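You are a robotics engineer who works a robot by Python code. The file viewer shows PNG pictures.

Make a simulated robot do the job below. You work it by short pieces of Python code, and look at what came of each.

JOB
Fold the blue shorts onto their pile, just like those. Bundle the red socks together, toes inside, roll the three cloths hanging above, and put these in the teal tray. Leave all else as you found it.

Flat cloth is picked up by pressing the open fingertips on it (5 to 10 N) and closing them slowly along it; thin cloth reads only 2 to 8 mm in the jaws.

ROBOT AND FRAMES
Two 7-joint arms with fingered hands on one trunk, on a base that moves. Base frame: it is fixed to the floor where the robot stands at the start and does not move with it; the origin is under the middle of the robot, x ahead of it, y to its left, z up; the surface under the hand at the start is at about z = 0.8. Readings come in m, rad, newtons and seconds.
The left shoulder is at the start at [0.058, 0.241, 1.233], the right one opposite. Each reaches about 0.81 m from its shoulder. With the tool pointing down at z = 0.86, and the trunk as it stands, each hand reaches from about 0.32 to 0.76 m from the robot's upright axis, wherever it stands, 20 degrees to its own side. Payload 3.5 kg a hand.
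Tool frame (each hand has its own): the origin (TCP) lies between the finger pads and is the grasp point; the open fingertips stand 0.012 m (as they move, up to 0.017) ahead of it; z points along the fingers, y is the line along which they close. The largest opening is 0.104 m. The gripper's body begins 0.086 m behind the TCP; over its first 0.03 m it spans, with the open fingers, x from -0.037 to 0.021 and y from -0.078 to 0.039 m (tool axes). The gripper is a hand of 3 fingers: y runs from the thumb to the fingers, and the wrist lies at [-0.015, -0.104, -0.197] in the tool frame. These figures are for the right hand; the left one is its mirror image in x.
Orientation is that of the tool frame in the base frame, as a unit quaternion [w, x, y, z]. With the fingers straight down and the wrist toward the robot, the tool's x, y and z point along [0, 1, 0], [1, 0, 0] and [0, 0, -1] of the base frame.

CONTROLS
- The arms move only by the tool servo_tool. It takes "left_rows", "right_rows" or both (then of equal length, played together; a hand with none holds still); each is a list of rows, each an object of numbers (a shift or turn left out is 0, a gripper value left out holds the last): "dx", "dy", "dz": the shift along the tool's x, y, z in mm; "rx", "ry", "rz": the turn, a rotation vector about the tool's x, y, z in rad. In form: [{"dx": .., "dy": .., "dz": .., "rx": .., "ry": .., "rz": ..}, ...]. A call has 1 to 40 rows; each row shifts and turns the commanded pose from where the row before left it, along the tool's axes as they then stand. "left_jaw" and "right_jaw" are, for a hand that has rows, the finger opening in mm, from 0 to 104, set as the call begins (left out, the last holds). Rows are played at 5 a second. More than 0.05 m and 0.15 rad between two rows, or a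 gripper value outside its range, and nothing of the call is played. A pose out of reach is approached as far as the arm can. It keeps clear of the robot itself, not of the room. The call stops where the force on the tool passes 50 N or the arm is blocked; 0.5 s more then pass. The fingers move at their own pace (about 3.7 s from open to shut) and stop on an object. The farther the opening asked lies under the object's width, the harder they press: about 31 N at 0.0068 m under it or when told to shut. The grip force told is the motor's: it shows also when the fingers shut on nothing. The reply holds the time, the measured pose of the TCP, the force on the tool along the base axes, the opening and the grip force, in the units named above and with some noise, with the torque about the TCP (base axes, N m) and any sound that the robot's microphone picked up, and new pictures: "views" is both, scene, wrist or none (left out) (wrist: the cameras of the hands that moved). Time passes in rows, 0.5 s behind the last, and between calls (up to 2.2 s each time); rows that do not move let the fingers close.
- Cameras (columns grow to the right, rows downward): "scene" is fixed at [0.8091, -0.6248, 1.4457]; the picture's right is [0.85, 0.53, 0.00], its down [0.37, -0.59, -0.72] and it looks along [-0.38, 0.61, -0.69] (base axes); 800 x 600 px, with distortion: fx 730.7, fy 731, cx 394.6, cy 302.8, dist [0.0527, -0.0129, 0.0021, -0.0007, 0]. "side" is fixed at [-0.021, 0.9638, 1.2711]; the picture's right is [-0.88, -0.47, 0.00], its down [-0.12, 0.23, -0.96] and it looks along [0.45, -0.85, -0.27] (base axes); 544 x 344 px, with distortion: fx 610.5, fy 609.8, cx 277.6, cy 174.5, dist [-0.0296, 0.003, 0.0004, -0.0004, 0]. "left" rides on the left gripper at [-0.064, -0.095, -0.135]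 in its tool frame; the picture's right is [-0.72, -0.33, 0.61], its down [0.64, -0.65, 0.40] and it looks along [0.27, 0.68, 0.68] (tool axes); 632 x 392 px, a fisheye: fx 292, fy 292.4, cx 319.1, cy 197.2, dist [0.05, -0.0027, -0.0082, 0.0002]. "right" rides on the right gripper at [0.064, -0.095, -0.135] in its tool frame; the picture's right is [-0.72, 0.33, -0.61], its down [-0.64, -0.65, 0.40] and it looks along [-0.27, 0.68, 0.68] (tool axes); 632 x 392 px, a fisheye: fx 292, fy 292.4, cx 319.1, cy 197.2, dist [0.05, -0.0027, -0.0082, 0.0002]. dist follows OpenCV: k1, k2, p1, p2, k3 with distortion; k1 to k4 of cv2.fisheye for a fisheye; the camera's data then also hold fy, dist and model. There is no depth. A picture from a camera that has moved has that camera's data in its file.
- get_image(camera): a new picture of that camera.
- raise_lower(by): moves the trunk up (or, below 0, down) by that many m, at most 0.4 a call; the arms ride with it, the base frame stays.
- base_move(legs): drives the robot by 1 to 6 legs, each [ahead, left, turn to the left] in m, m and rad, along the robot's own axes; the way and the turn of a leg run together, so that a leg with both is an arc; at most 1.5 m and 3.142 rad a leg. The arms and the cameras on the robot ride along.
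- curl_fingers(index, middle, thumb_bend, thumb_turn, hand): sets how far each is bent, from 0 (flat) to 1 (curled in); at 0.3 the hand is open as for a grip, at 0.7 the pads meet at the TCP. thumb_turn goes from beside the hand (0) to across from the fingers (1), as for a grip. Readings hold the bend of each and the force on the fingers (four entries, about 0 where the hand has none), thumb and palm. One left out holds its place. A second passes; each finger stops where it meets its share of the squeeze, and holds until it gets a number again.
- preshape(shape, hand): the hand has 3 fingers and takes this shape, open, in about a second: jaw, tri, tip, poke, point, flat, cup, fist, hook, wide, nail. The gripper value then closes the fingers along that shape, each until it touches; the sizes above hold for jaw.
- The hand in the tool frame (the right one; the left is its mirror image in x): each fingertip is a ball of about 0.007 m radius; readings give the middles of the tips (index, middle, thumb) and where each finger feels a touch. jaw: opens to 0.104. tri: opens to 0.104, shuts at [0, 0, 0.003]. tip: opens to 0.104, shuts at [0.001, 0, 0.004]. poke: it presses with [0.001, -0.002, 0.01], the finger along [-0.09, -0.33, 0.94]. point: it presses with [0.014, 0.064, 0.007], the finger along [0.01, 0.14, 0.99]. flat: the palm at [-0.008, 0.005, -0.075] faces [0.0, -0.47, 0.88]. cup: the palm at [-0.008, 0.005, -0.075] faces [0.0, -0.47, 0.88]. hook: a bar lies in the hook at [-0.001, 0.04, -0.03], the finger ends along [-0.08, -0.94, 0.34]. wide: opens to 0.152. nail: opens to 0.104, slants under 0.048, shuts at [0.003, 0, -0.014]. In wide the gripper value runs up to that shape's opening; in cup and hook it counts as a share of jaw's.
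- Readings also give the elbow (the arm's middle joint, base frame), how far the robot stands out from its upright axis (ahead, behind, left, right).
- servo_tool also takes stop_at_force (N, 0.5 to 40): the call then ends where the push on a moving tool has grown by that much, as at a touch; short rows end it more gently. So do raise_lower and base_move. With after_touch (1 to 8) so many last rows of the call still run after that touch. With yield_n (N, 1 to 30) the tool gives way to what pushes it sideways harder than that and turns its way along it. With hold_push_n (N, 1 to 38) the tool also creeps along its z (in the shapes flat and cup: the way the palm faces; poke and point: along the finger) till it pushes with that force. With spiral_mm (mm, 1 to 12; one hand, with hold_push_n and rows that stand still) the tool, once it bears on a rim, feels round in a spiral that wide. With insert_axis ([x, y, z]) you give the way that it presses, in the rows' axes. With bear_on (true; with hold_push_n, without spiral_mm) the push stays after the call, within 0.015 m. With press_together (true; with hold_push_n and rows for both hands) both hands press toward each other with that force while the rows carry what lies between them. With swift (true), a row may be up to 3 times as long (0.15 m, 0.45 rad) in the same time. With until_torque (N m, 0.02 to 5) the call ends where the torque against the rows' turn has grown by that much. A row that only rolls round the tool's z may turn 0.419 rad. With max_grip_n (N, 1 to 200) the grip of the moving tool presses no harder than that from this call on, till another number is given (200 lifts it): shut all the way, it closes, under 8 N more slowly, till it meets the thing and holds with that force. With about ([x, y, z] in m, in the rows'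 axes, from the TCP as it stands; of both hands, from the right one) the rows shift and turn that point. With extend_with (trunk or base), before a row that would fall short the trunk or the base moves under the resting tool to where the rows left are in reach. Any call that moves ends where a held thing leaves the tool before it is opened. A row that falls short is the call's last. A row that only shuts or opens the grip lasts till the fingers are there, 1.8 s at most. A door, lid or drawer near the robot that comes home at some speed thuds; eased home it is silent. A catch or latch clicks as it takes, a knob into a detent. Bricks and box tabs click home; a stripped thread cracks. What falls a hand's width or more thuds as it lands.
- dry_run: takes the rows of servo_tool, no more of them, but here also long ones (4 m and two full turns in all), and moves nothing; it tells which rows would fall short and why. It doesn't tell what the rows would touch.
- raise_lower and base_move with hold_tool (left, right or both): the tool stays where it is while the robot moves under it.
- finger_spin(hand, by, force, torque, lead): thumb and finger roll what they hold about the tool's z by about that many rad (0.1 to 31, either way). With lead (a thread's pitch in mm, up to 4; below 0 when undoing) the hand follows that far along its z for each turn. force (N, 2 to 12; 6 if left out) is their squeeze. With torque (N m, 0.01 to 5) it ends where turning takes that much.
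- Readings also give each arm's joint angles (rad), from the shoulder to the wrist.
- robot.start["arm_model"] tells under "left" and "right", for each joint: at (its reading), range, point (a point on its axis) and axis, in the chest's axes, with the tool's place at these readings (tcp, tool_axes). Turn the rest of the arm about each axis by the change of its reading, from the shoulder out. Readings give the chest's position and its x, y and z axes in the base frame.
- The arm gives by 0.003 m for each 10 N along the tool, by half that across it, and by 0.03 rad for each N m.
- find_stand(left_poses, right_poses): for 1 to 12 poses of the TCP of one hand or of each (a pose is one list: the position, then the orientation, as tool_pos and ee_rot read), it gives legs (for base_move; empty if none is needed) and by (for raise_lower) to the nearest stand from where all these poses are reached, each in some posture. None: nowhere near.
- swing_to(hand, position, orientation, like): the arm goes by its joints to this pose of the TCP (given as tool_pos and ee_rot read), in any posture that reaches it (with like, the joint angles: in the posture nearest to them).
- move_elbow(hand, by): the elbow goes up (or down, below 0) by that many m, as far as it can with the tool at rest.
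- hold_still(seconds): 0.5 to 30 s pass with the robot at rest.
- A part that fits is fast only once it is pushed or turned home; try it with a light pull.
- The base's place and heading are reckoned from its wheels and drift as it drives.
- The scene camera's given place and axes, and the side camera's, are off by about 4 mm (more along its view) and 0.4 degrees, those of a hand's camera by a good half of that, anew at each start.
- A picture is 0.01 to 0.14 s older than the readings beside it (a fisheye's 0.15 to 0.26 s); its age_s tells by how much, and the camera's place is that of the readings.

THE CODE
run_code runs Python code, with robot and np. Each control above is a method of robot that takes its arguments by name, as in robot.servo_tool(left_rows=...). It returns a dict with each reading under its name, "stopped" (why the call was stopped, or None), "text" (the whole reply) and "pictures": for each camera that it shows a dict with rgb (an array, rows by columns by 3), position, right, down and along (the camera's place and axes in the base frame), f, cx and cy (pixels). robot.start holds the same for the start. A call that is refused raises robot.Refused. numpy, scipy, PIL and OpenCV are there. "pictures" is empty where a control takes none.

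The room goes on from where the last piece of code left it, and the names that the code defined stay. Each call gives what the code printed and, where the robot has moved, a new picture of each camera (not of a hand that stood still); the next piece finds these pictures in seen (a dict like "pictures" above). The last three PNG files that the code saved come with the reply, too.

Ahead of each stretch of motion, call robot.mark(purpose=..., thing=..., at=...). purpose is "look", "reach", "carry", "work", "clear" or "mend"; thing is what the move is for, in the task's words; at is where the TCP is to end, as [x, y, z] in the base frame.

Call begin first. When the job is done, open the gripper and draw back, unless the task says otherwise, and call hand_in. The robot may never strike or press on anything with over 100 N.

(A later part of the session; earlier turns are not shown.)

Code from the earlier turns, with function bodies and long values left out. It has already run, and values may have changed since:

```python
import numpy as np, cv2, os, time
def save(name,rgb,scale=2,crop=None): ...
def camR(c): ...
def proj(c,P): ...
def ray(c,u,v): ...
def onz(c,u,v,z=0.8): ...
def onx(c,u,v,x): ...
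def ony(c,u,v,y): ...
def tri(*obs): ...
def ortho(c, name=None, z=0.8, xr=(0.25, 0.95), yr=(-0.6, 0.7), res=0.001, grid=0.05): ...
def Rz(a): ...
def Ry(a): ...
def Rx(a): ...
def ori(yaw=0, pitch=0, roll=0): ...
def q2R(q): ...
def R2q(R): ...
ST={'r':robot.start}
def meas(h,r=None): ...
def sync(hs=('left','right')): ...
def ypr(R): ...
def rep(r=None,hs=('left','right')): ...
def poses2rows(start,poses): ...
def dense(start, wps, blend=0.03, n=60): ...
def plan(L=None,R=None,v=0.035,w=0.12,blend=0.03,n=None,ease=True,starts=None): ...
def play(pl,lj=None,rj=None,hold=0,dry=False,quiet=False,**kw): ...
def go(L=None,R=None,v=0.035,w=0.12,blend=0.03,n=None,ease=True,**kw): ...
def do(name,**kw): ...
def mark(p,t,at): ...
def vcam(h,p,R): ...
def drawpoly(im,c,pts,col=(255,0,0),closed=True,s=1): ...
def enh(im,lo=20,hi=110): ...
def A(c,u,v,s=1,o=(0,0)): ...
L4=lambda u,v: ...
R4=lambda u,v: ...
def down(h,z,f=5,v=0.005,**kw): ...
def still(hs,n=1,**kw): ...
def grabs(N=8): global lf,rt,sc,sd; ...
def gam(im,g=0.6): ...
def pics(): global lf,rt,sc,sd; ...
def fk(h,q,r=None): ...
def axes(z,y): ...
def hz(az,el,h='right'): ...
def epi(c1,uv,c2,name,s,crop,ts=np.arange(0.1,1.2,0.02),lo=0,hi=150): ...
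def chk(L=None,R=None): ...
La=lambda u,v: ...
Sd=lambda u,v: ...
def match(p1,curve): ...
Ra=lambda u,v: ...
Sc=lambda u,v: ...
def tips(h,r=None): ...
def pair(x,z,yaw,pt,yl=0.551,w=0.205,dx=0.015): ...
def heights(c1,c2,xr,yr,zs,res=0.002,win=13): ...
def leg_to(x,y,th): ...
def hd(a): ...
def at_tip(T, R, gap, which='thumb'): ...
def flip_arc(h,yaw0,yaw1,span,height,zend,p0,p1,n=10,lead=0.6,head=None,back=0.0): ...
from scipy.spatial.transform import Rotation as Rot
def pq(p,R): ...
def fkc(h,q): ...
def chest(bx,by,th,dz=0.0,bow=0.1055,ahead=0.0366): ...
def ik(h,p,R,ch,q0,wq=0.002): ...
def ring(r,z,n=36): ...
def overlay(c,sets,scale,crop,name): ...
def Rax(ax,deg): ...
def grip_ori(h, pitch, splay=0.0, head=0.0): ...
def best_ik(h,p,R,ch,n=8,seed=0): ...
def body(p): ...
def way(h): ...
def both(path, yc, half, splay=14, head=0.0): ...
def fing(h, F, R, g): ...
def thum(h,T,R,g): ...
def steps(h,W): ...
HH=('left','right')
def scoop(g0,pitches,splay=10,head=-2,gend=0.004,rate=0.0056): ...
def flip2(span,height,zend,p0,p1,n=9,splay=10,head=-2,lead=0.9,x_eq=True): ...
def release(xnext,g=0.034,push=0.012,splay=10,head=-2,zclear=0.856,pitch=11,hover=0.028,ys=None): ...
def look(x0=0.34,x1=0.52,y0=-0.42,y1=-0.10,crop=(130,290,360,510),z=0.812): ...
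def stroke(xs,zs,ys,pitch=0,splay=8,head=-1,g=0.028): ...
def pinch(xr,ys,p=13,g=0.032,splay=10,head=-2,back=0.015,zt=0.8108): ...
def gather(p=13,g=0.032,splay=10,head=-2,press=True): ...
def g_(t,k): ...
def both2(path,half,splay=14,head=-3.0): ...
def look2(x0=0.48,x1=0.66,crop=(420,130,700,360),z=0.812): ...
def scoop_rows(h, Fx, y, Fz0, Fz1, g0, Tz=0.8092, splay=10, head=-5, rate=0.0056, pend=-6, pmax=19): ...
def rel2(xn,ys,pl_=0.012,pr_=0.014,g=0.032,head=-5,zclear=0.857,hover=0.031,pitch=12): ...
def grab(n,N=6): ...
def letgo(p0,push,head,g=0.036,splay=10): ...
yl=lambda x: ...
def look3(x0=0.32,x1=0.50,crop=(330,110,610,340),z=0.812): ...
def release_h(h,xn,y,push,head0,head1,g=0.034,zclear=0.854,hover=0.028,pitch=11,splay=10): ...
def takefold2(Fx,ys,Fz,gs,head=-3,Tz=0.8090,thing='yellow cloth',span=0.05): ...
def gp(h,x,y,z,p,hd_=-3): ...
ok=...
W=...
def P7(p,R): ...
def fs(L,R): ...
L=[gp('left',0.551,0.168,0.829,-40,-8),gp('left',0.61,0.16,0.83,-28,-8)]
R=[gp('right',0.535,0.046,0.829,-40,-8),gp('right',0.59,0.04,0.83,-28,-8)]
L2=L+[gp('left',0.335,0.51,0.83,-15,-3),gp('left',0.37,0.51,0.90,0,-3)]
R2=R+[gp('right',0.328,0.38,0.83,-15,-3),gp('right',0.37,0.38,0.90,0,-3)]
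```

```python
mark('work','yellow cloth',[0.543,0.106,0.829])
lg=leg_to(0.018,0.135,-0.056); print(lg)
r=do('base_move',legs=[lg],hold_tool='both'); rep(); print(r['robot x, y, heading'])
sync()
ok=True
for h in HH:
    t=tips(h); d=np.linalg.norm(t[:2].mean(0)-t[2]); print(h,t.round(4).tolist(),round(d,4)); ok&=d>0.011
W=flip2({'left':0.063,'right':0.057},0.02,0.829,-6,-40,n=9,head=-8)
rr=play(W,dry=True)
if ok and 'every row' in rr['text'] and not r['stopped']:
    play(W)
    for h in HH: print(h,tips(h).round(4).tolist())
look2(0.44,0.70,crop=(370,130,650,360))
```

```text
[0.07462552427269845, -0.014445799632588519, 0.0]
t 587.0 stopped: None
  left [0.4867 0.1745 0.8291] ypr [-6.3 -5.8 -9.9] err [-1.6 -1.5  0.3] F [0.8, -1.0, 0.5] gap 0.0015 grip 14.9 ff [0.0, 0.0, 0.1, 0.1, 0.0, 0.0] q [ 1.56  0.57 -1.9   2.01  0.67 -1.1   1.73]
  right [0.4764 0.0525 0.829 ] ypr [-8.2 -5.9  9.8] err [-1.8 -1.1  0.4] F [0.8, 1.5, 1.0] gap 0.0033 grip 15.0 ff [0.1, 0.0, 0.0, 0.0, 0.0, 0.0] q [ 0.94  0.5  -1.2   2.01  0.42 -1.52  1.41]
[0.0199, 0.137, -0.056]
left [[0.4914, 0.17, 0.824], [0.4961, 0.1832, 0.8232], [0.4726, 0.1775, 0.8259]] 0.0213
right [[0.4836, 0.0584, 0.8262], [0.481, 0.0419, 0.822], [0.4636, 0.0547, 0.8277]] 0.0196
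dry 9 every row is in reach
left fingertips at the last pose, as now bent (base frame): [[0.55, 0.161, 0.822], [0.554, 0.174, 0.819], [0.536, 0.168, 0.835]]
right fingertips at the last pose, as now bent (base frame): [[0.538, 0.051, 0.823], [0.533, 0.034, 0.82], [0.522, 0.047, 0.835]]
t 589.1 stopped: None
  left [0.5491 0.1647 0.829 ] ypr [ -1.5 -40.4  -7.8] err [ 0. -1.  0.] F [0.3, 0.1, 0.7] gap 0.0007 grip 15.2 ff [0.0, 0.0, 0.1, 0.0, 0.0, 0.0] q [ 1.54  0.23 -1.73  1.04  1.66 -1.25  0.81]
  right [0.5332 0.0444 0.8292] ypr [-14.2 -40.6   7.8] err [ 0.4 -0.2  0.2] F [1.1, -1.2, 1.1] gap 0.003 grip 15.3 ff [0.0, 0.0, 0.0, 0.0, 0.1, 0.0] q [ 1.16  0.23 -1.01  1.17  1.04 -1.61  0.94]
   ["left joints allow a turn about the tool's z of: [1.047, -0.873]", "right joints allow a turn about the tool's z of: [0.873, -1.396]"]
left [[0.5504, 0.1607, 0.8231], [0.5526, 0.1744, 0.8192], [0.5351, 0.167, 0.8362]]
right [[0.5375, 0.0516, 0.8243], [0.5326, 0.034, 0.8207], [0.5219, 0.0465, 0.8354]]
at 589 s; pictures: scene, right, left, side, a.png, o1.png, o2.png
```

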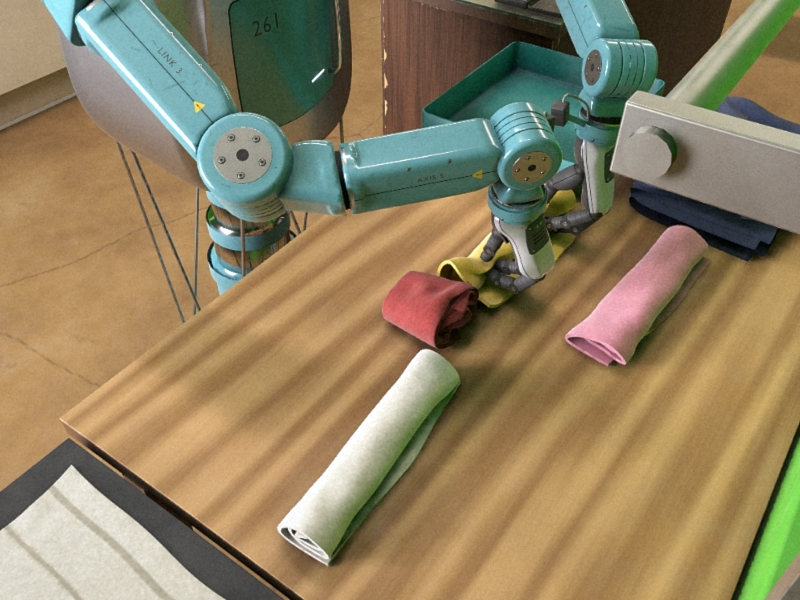

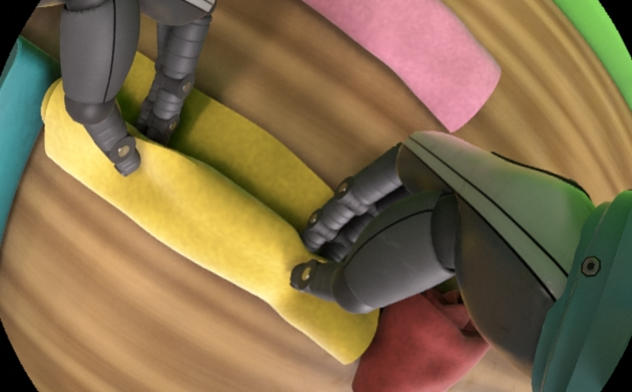

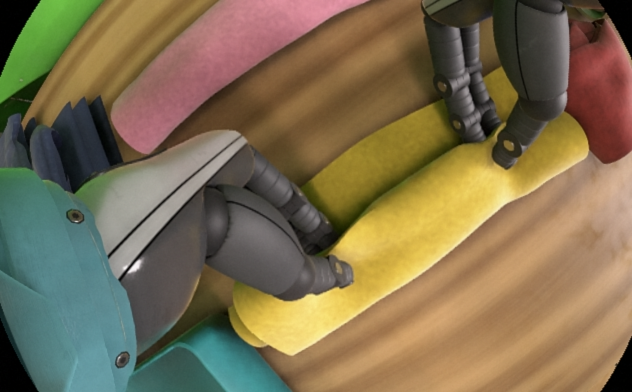

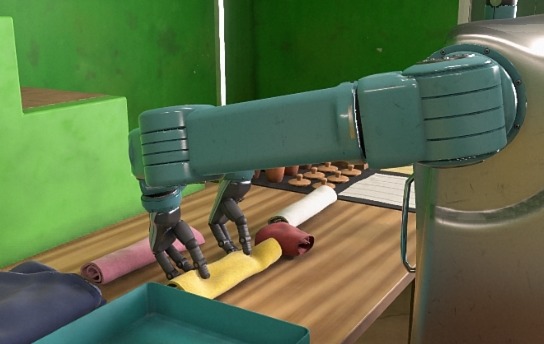

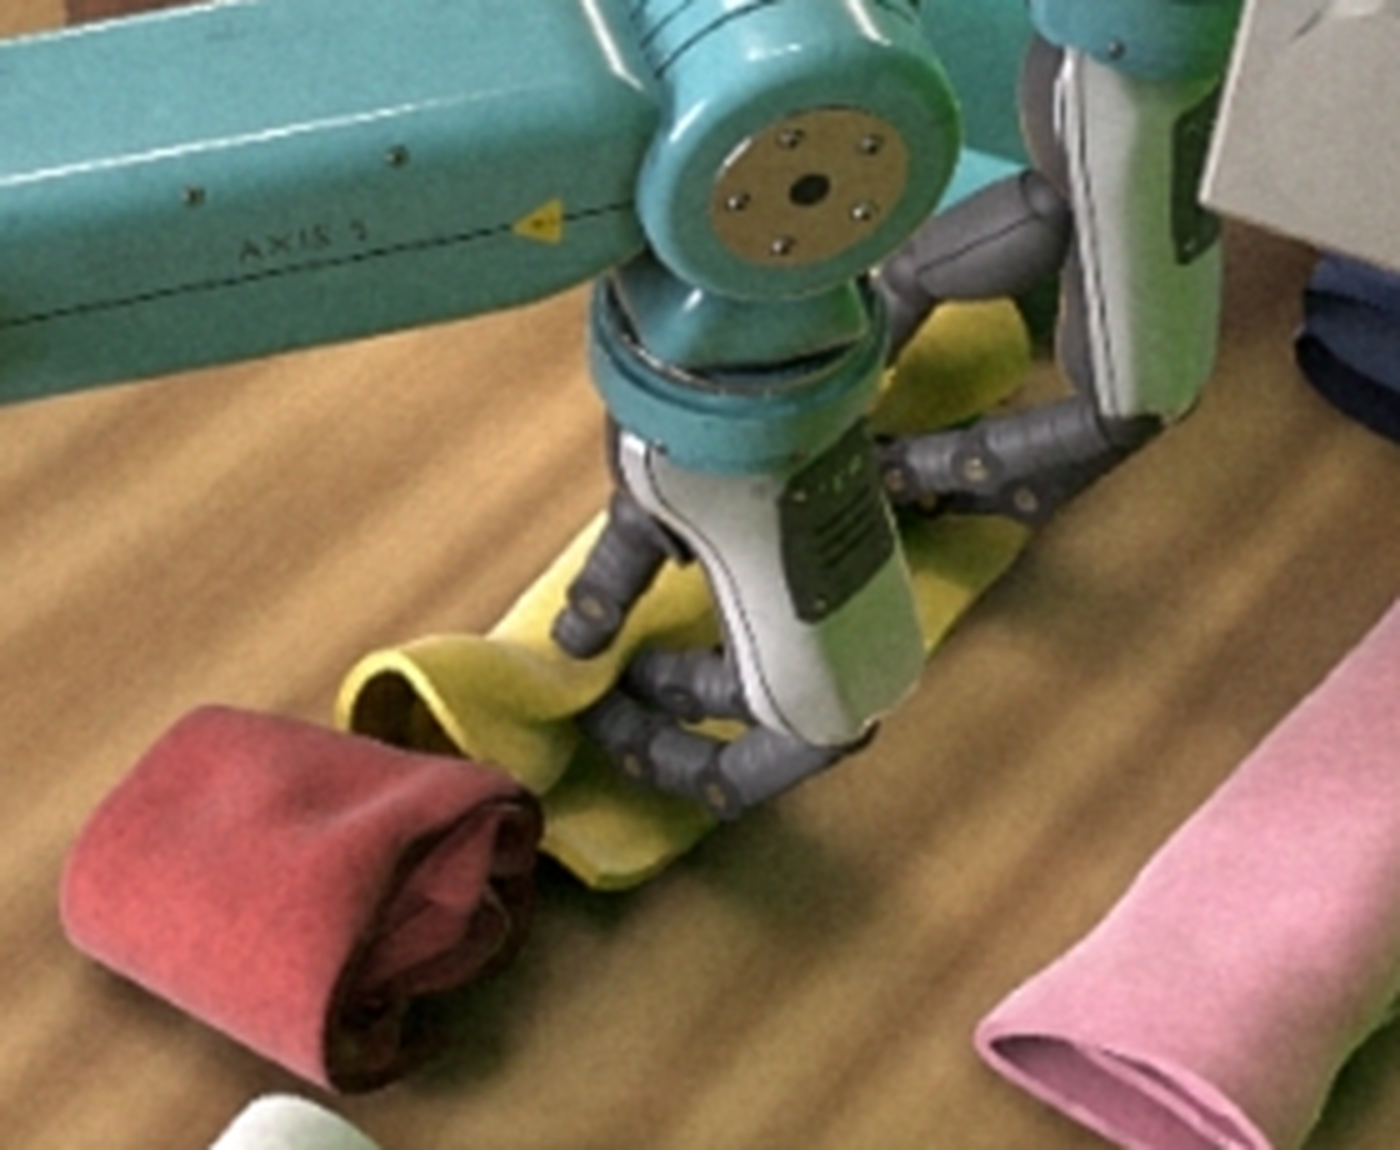

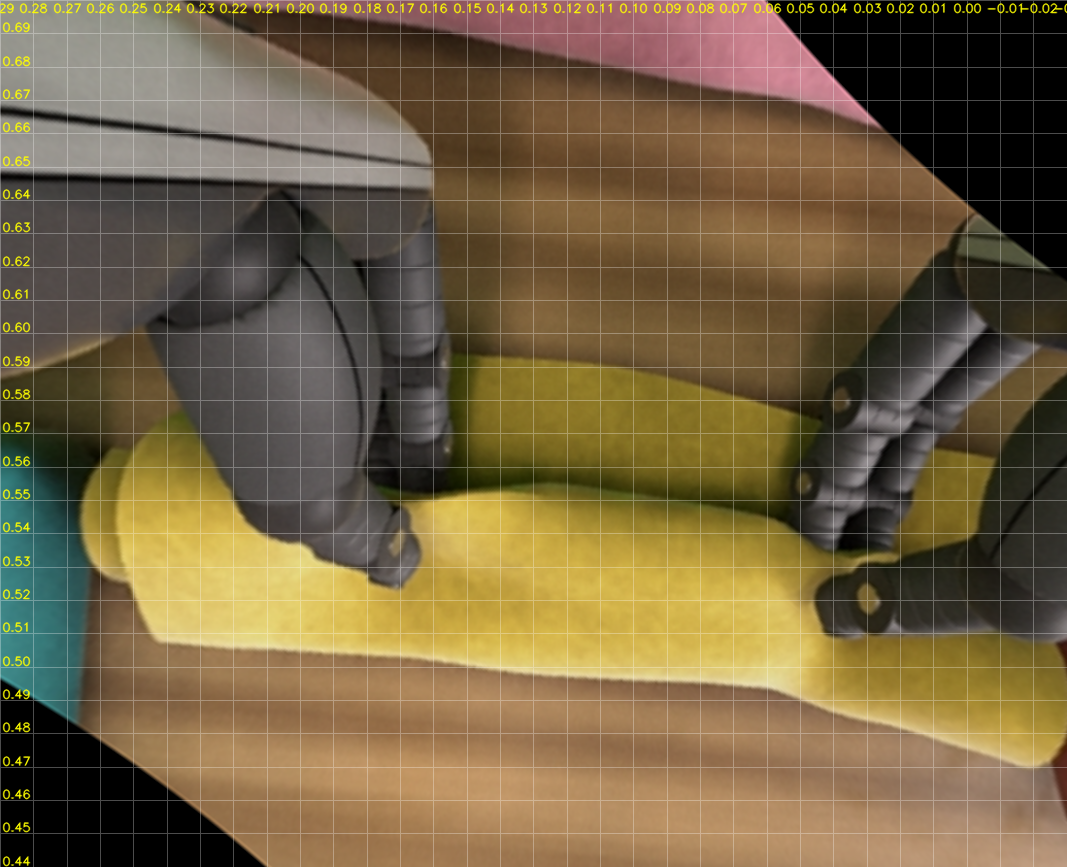

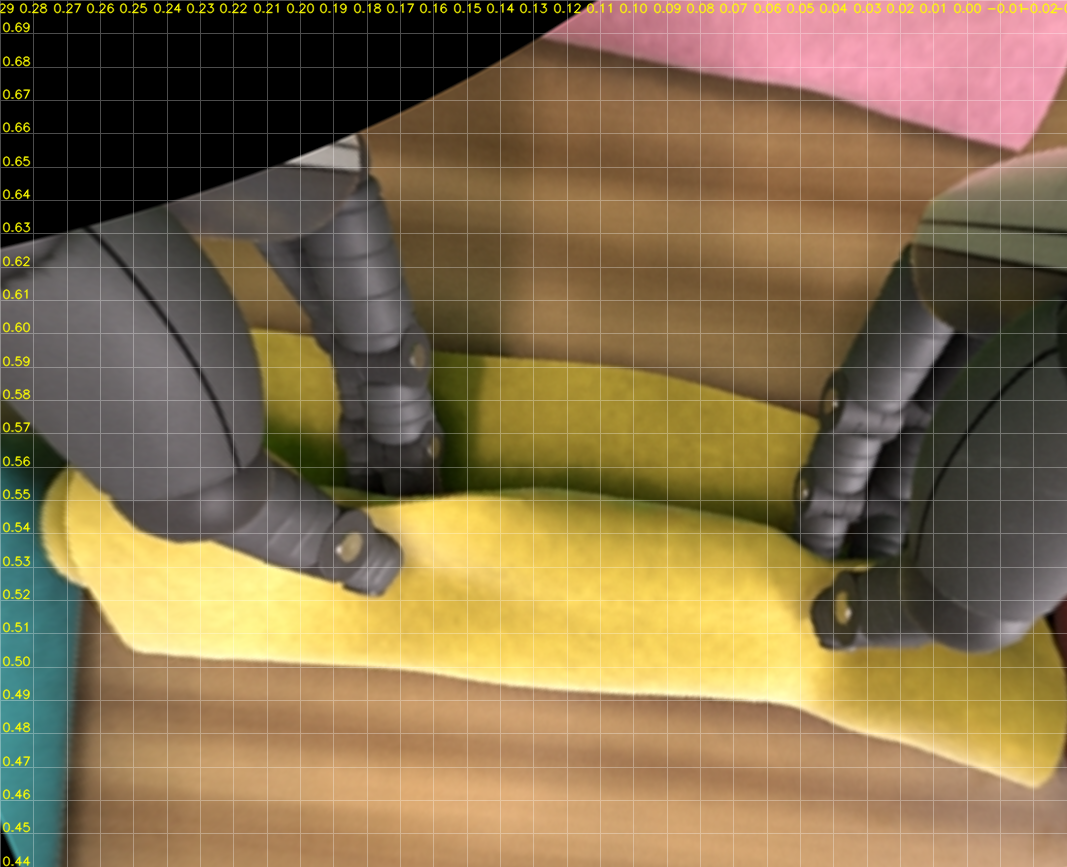

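```python
mark('reach','yellow cloth',[0.51,0.105,0.85])
rel2({'left':0.490,'right':0.474},{'left':0.176,'right':0.040},0.012,0.014,g=0.038,head=-8,zclear=0.863,hover=0.036,pitch=13)
for h in HH: print(h,tips(h).round(4).tolist())
look2(0.44,0.70,crop=(370,130,650,360))
```

```text
dry 13 every row is in reach
left fingertips at the last pose, as now bent (base frame): [[0.521, 0.169, 0.852], [0.526, 0.182, 0.851], [0.502, 0.175, 0.847]]
right fingertips at the last pose, as now bent (base frame): [[0.507, 0.043, 0.854], [0.505, 0.026, 0.85], [0.488, 0.039, 0.848]]
t 592.8 stopped: None
  left [0.5157 0.1726 0.8547] ypr [-10.2  13.1  -9.7] err [ 0.2 -0.3  0.2] F [0.7, 0.6, 0.2] gap 0.0381 grip 0.0 ff [0.0, 0.1, 0.0, 0.1, 0.0, 0.1] q [ 1.53  0.6  -1.94  2.1   0.23 -1.19  1.9 ]
  right [0.4995 0.0367 0.8534] ypr [-6.  13.2  9.4] err [ 0.2  0.8 -1.1] F [-0.6, -0.1, 0.6] gap 0.0389 grip 0.1 ff [0.0, 0.0, 0.1, 0.0, 0.0, 0.0] q [ 0.91  0.55 -1.29  2.12  0.04 -1.49  1.49]
   ["left joints allow a turn about the tool's z of: [6.109, -1.745]", "right joints allow a turn about the tool's z of: [0.698, -1.396]"]
left [[0.5403, 0.1623, 0.8582], [0.5443, 0.1797, 0.8547], [0.4903, 0.1756, 0.8458]]
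right [[0.5251, 0.0396, 0.8563], [0.5248, 0.0226, 0.8548], [0.4741, 0.0402, 0.8443]]
at 593 s; pictures: scene, right, left, side, a.png, o1.png, o2.png
```

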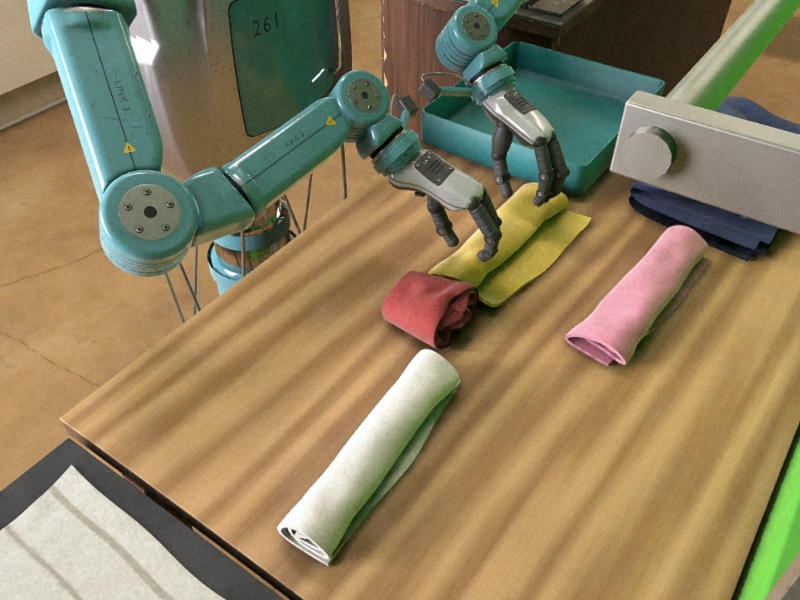

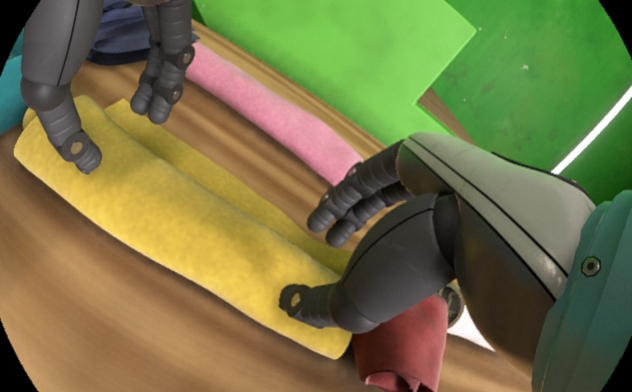

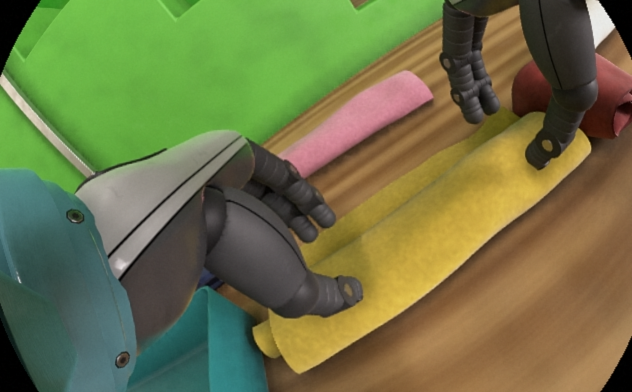

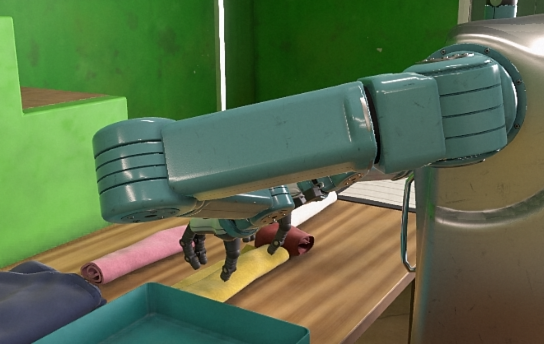

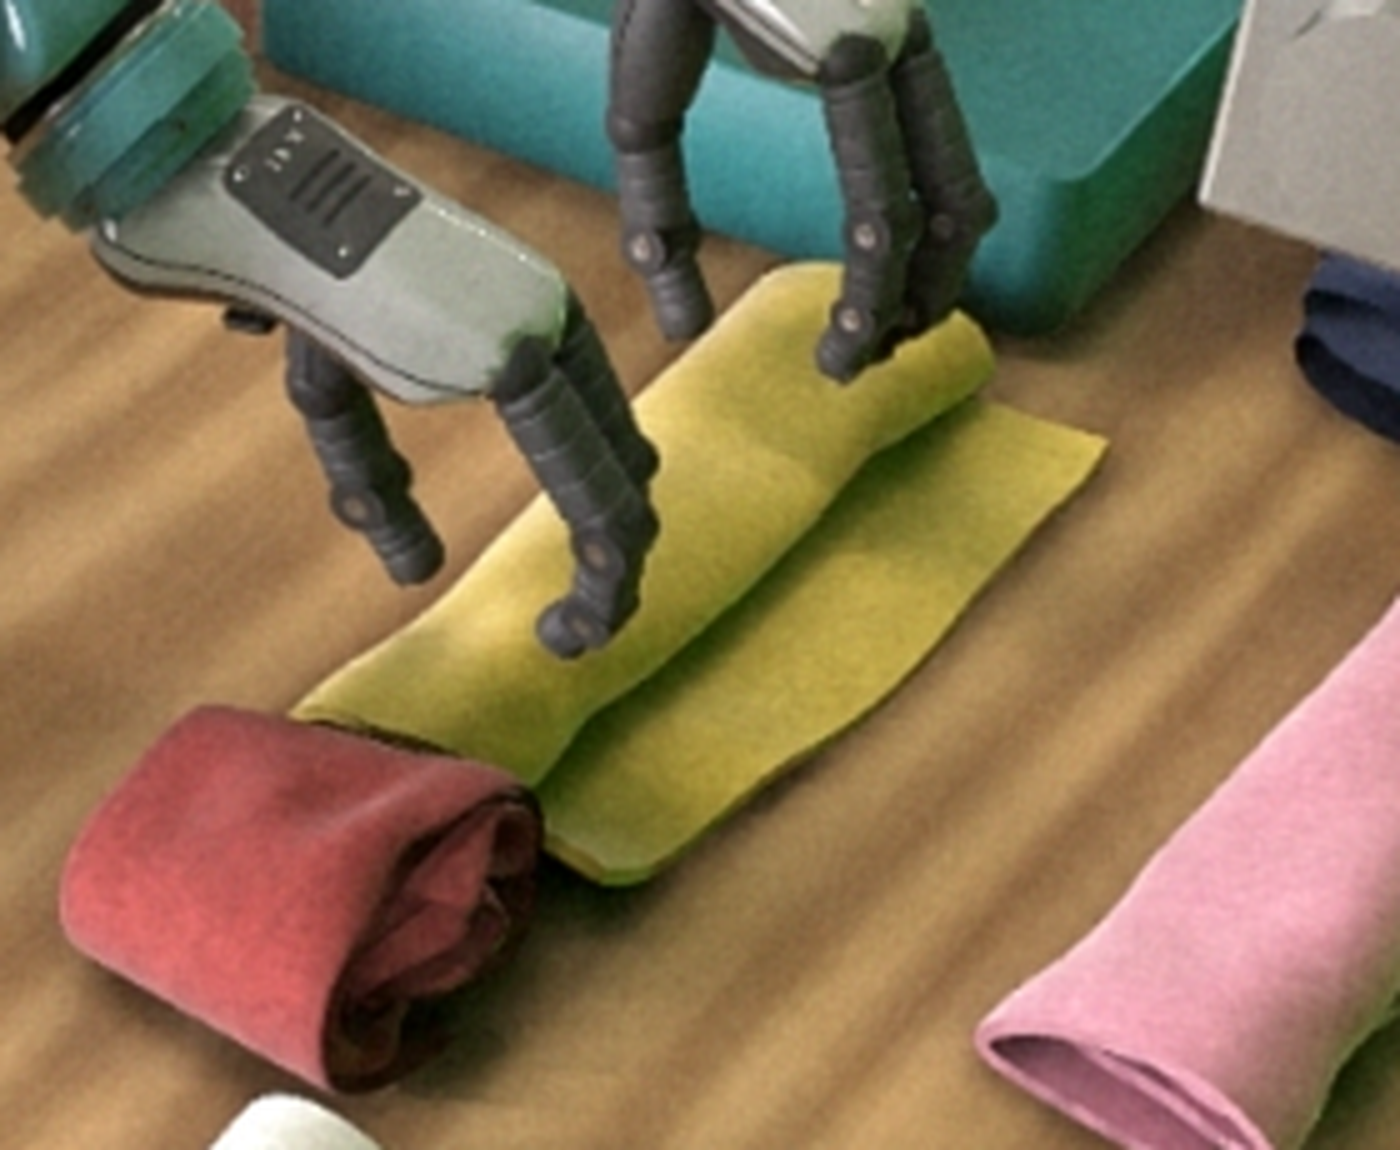

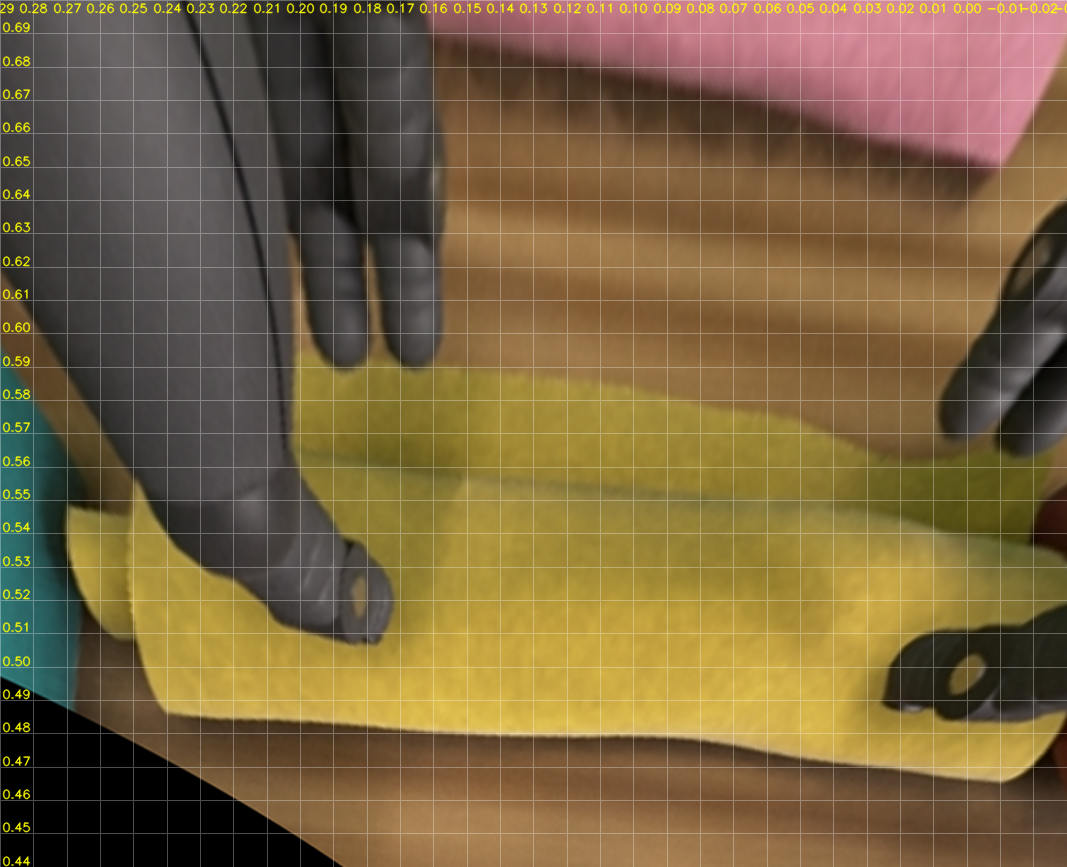

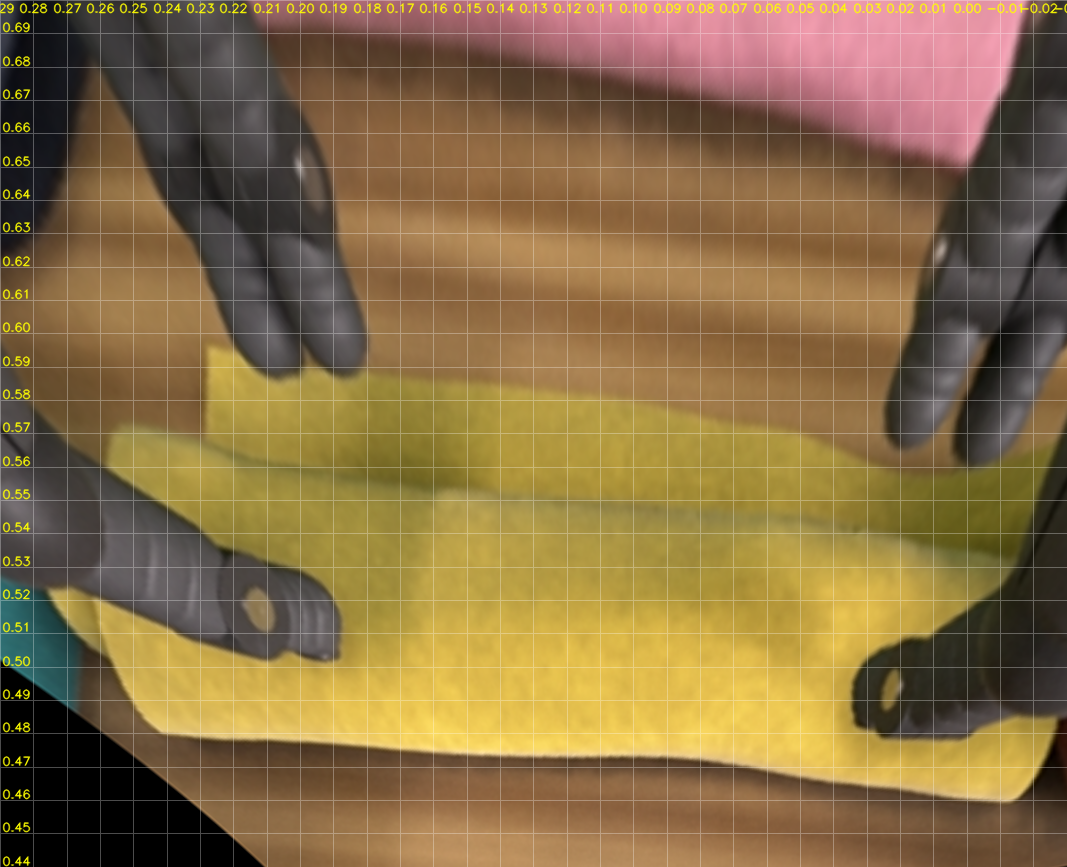

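```python
ok=takefold2({'left':0.521,'right':0.508},{'left':0.178,'right':0.042},0.8225,{'left':0.041,'right':0.041},head=-7,Tz=0.8088,thing='yellow cloth',span=0.068)
print(ok)
look2(0.44,0.70,crop=(370,130,650,360))
```

```text
dry 17 every row is in reach
left fingertips at the last pose, as now bent (base frame): [[0.537, 0.162, 0.823], [0.539, 0.179, 0.821], [0.485, 0.175, 0.829]]
right fingertips at the last pose, as now bent (base frame): [[0.526, 0.043, 0.824], [0.525, 0.026, 0.821], [0.473, 0.043, 0.83]]
t 594.5 stopped: None
  left [0.493  0.1744 0.8202] ypr [-9.9 16.  -9.5] err [-0.3  0.3  0.4] F [0.2, 0.4, 2.0] gap 0.0396 grip 0.0 ff [0.1, 0.0, 0.0, 0.1, 0.9, 0.0] q [ 1.42  0.58 -2.    2.11  0.03 -1.27  1.99]
  right [0.4803 0.0419 0.8214] ypr [-3.9 16.4 10. ] err [-0.5  0.3  1.6] F [-0.9, 0.2, 3.9] gap 0.0407 grip 0.2 ff [0.0, 0.0, 0.0, 0.0, 0.1, 0.0] q [ 0.82  0.57 -1.36  2.12 -0.14 -1.42  1.54]
   ["left joints allow a turn about the tool's z of: [6.109, -1.571]", "right joints allow a turn about the tool's z of: [1.222, -1.745]"]
left [[0.518, 0.1644, 0.824], [0.5221, 0.1807, 0.8211], [0.4675, 0.1776, 0.8101]]
right [[0.5088, 0.0461, 0.826], [0.5066, 0.0289, 0.8247], [0.4547, 0.0451, 0.8102]]
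t 597.2 stopped: None
  left [0.5123 0.1719 0.8293] ypr [ -6.2  -5.9 -10. ] err [-0.1  0.1 -0.2] F [1.2, -0.5, 1.2] gap 0.0 grip 14.8 ff [0.0, 0.0, 0.0, 0.0, 0.0, 0.1] q [ 1.61  0.54 -1.93  1.91  0.73 -1.02  1.7 ]
  right [0.4993 0.039  0.8301] ypr [-7.8 -5.7 10. ] err [-0.5 -0.3  0.6] F [0.4, 0.0, 1.0] gap 0.0011 grip 15.2 ff [0.0, 0.0, 0.1, 0.1, 0.0, 0.0] q [ 0.99  0.52 -1.21  1.95  0.48 -1.45  1.37]
   ["left joints allow a turn about the tool's z of: [0.873, -2.269]", "right joints allow a turn about the tool's z of: [1.92, -3.665]"]
left [[0.5143, 0.1658, 0.826], [0.5181, 0.181, 0.8235], [0.4962, 0.1744, 0.8265]] 0.0201
right [[0.5037, 0.0475, 0.8275], [0.5008, 0.0281, 0.8235], [0.4847, 0.0425, 0.8285]] 0.0184
True
at 597 s; pictures: scene, right, left, side, a.png, o1.png, o2.png
```

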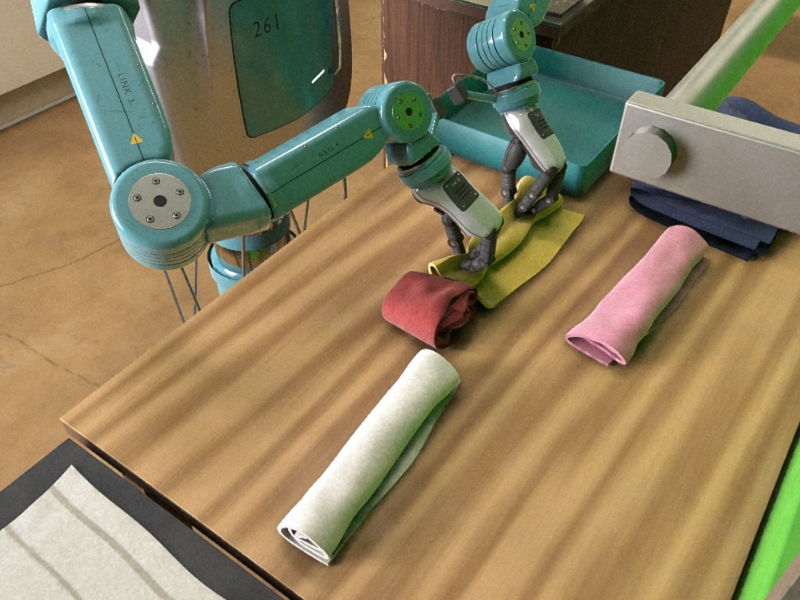

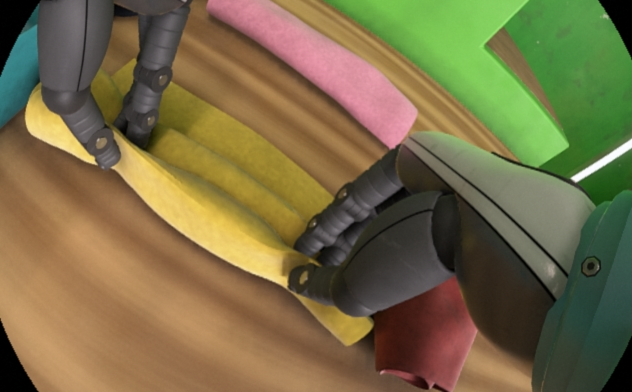

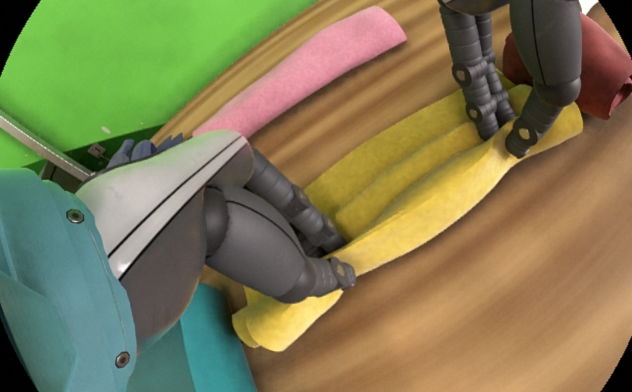

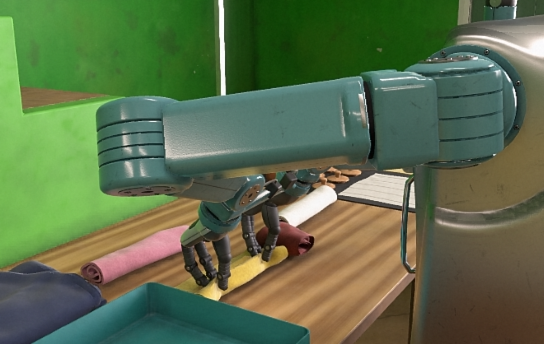

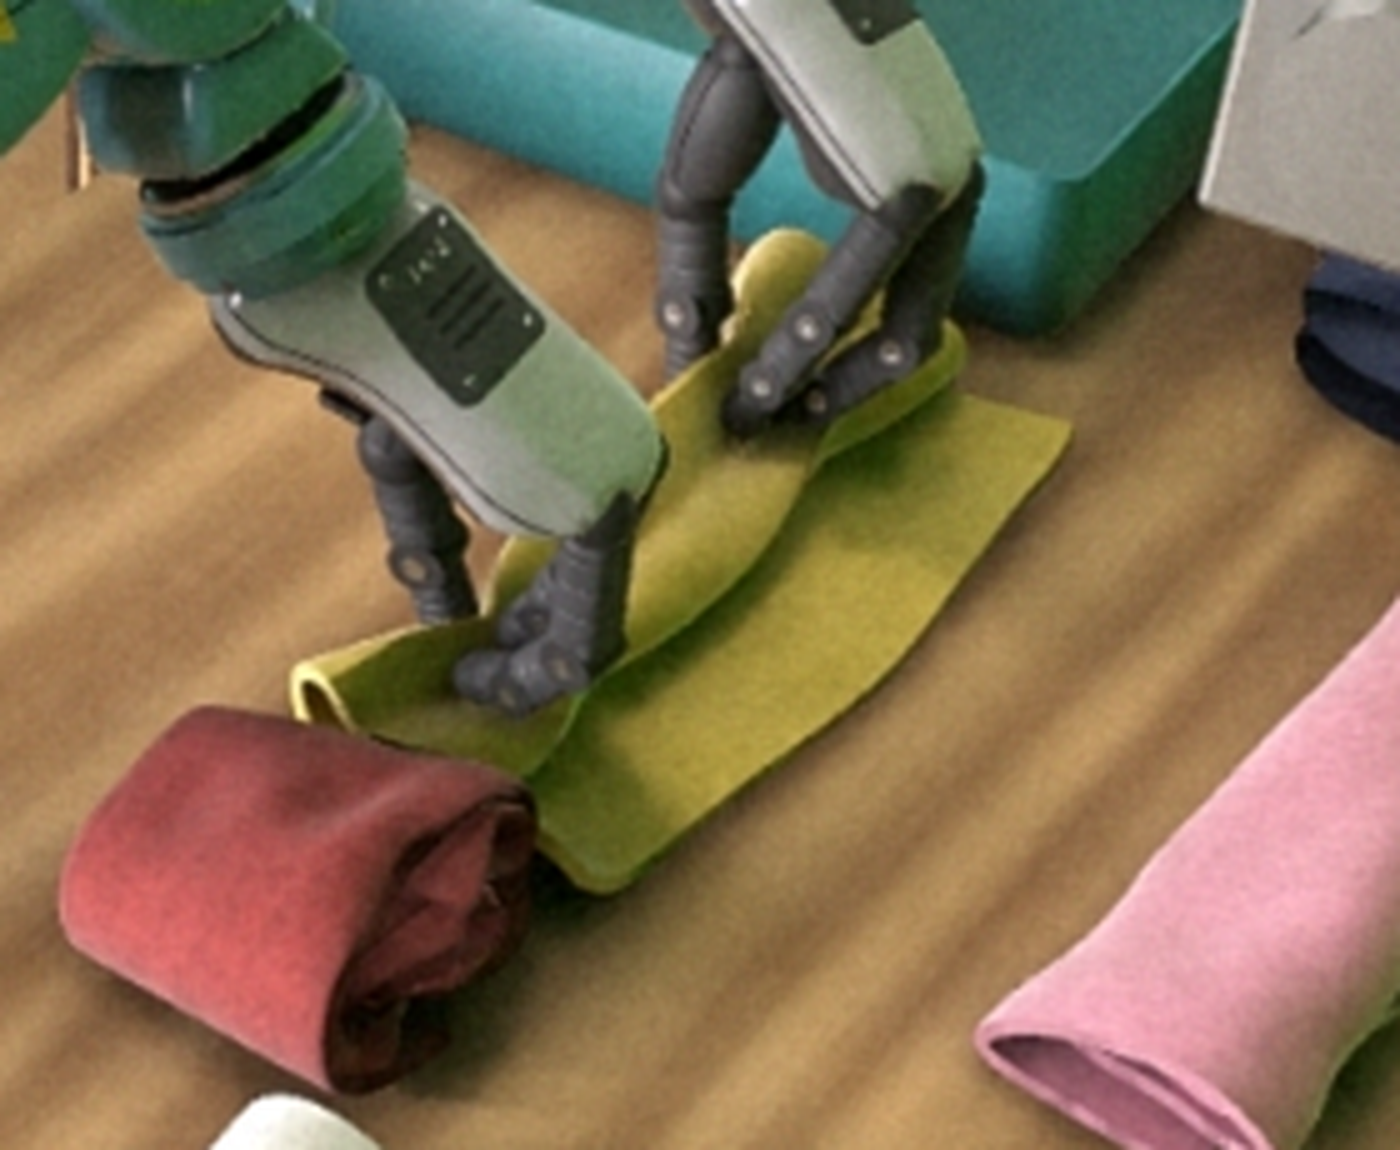

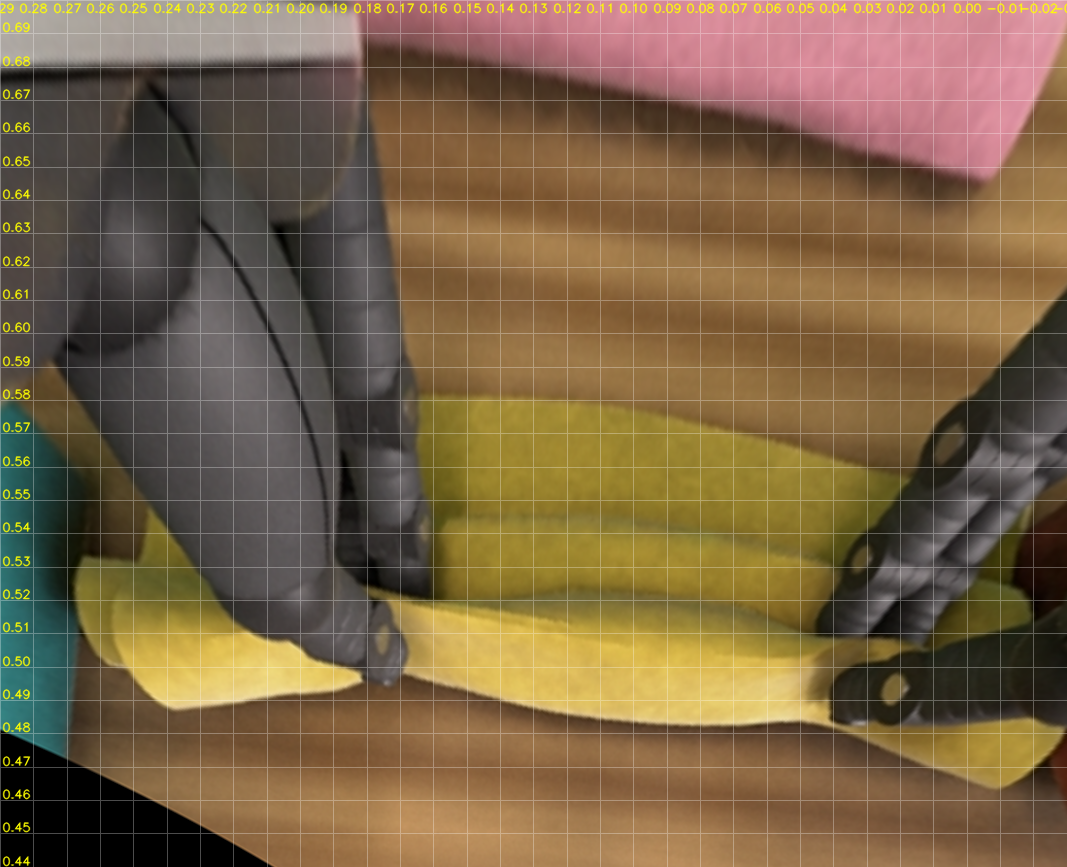

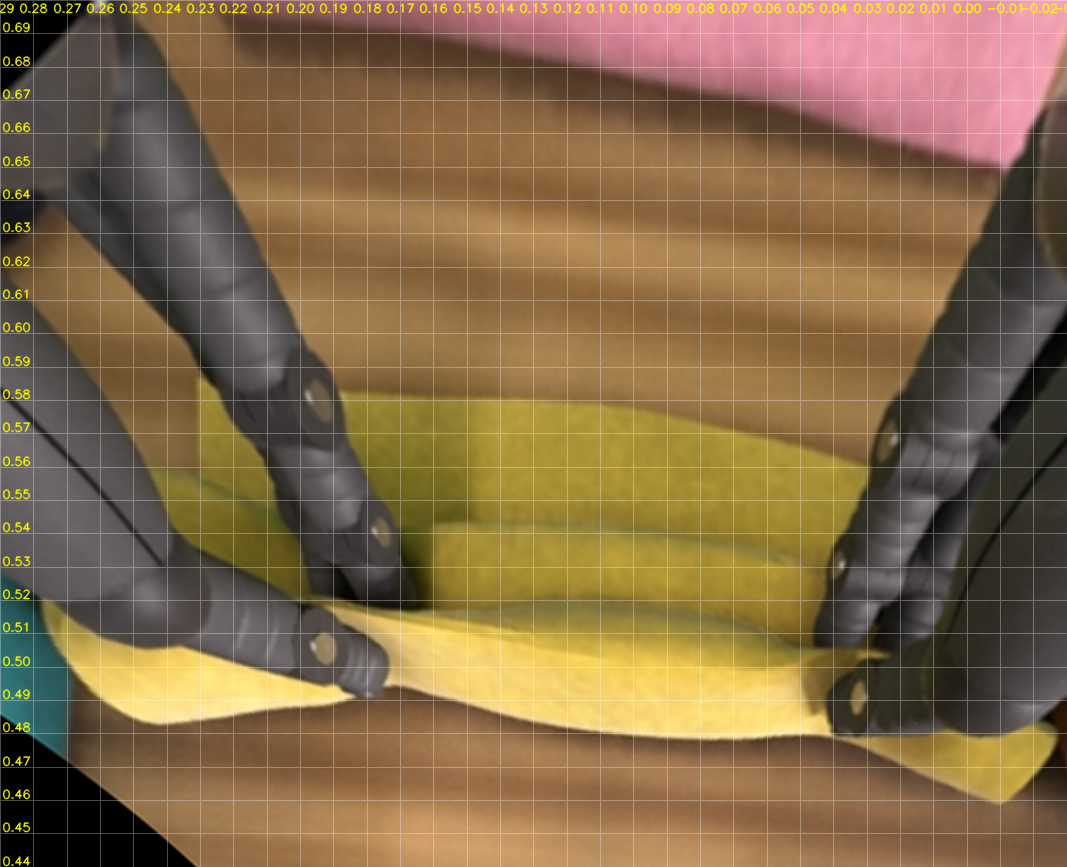

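```python
sync()
W=flip2({'left':0.073,'right':0.071},0.021,0.829,-6,-36,n=10,head=-6)
rr=play(W,dry=True)
if 'every row' in rr['text']:
    mark('work','yellow cloth',(W['left'][-1][0]+W['right'][-1][0])/2)
    play(W)
    for h in HH: print(h,tips(h).round(4).tolist())
    look2(0.46,0.72,crop=(390,140,670,370))
```

```text
dry 10 every row is in reach
left fingertips at the last pose, as now bent (base frame): [[0.585, 0.159, 0.824], [0.586, 0.174, 0.821], [0.57, 0.167, 0.835]]
right fingertips at the last pose, as now bent (base frame): [[0.572, 0.04, 0.825], [0.568, 0.021, 0.822], [0.557, 0.035, 0.835]]
t 599.7 stopped: None
  left [0.5849 0.1645 0.8286] ypr [  0.2 -36.5  -8. ] err [-0.   0.2 -0.4] F [0.8, -0.4, 1.1] gap 0.0 grip 15.1 ff [0.0, 0.0, 0.0, 0.0, 0.1, 0.1] q [ 1.55  0.17 -1.76  0.87  1.68 -1.2   0.74]
  right [0.5702 0.0322 0.8294] ypr [-11.9 -36.7   8.3] err [0.3 0.6 0.4] F [1.4, 0.3, 1.3] gap 0.0 grip 15.0 ff [0.0, 0.1, 0.0, 0.0, 0.1, 0.1] q [ 1.23  0.2  -1.06  1.01  1.05 -1.51  0.82]
   ["left joints allow a turn about the tool's z of: [0.873, -0.524]", "right joints allow a turn about the tool's z of: [0.698, -1.047]"]
left [[0.5847, 0.1584, 0.8252], [0.586, 0.1737, 0.8221], [0.5694, 0.1664, 0.8348]]
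right [[0.5703, 0.0357, 0.8255], [0.5675, 0.0216, 0.8253], [0.5556, 0.0332, 0.835]]
at 600 s; pictures: scene, right, left, side, a.png, o1.png, o2.png
```

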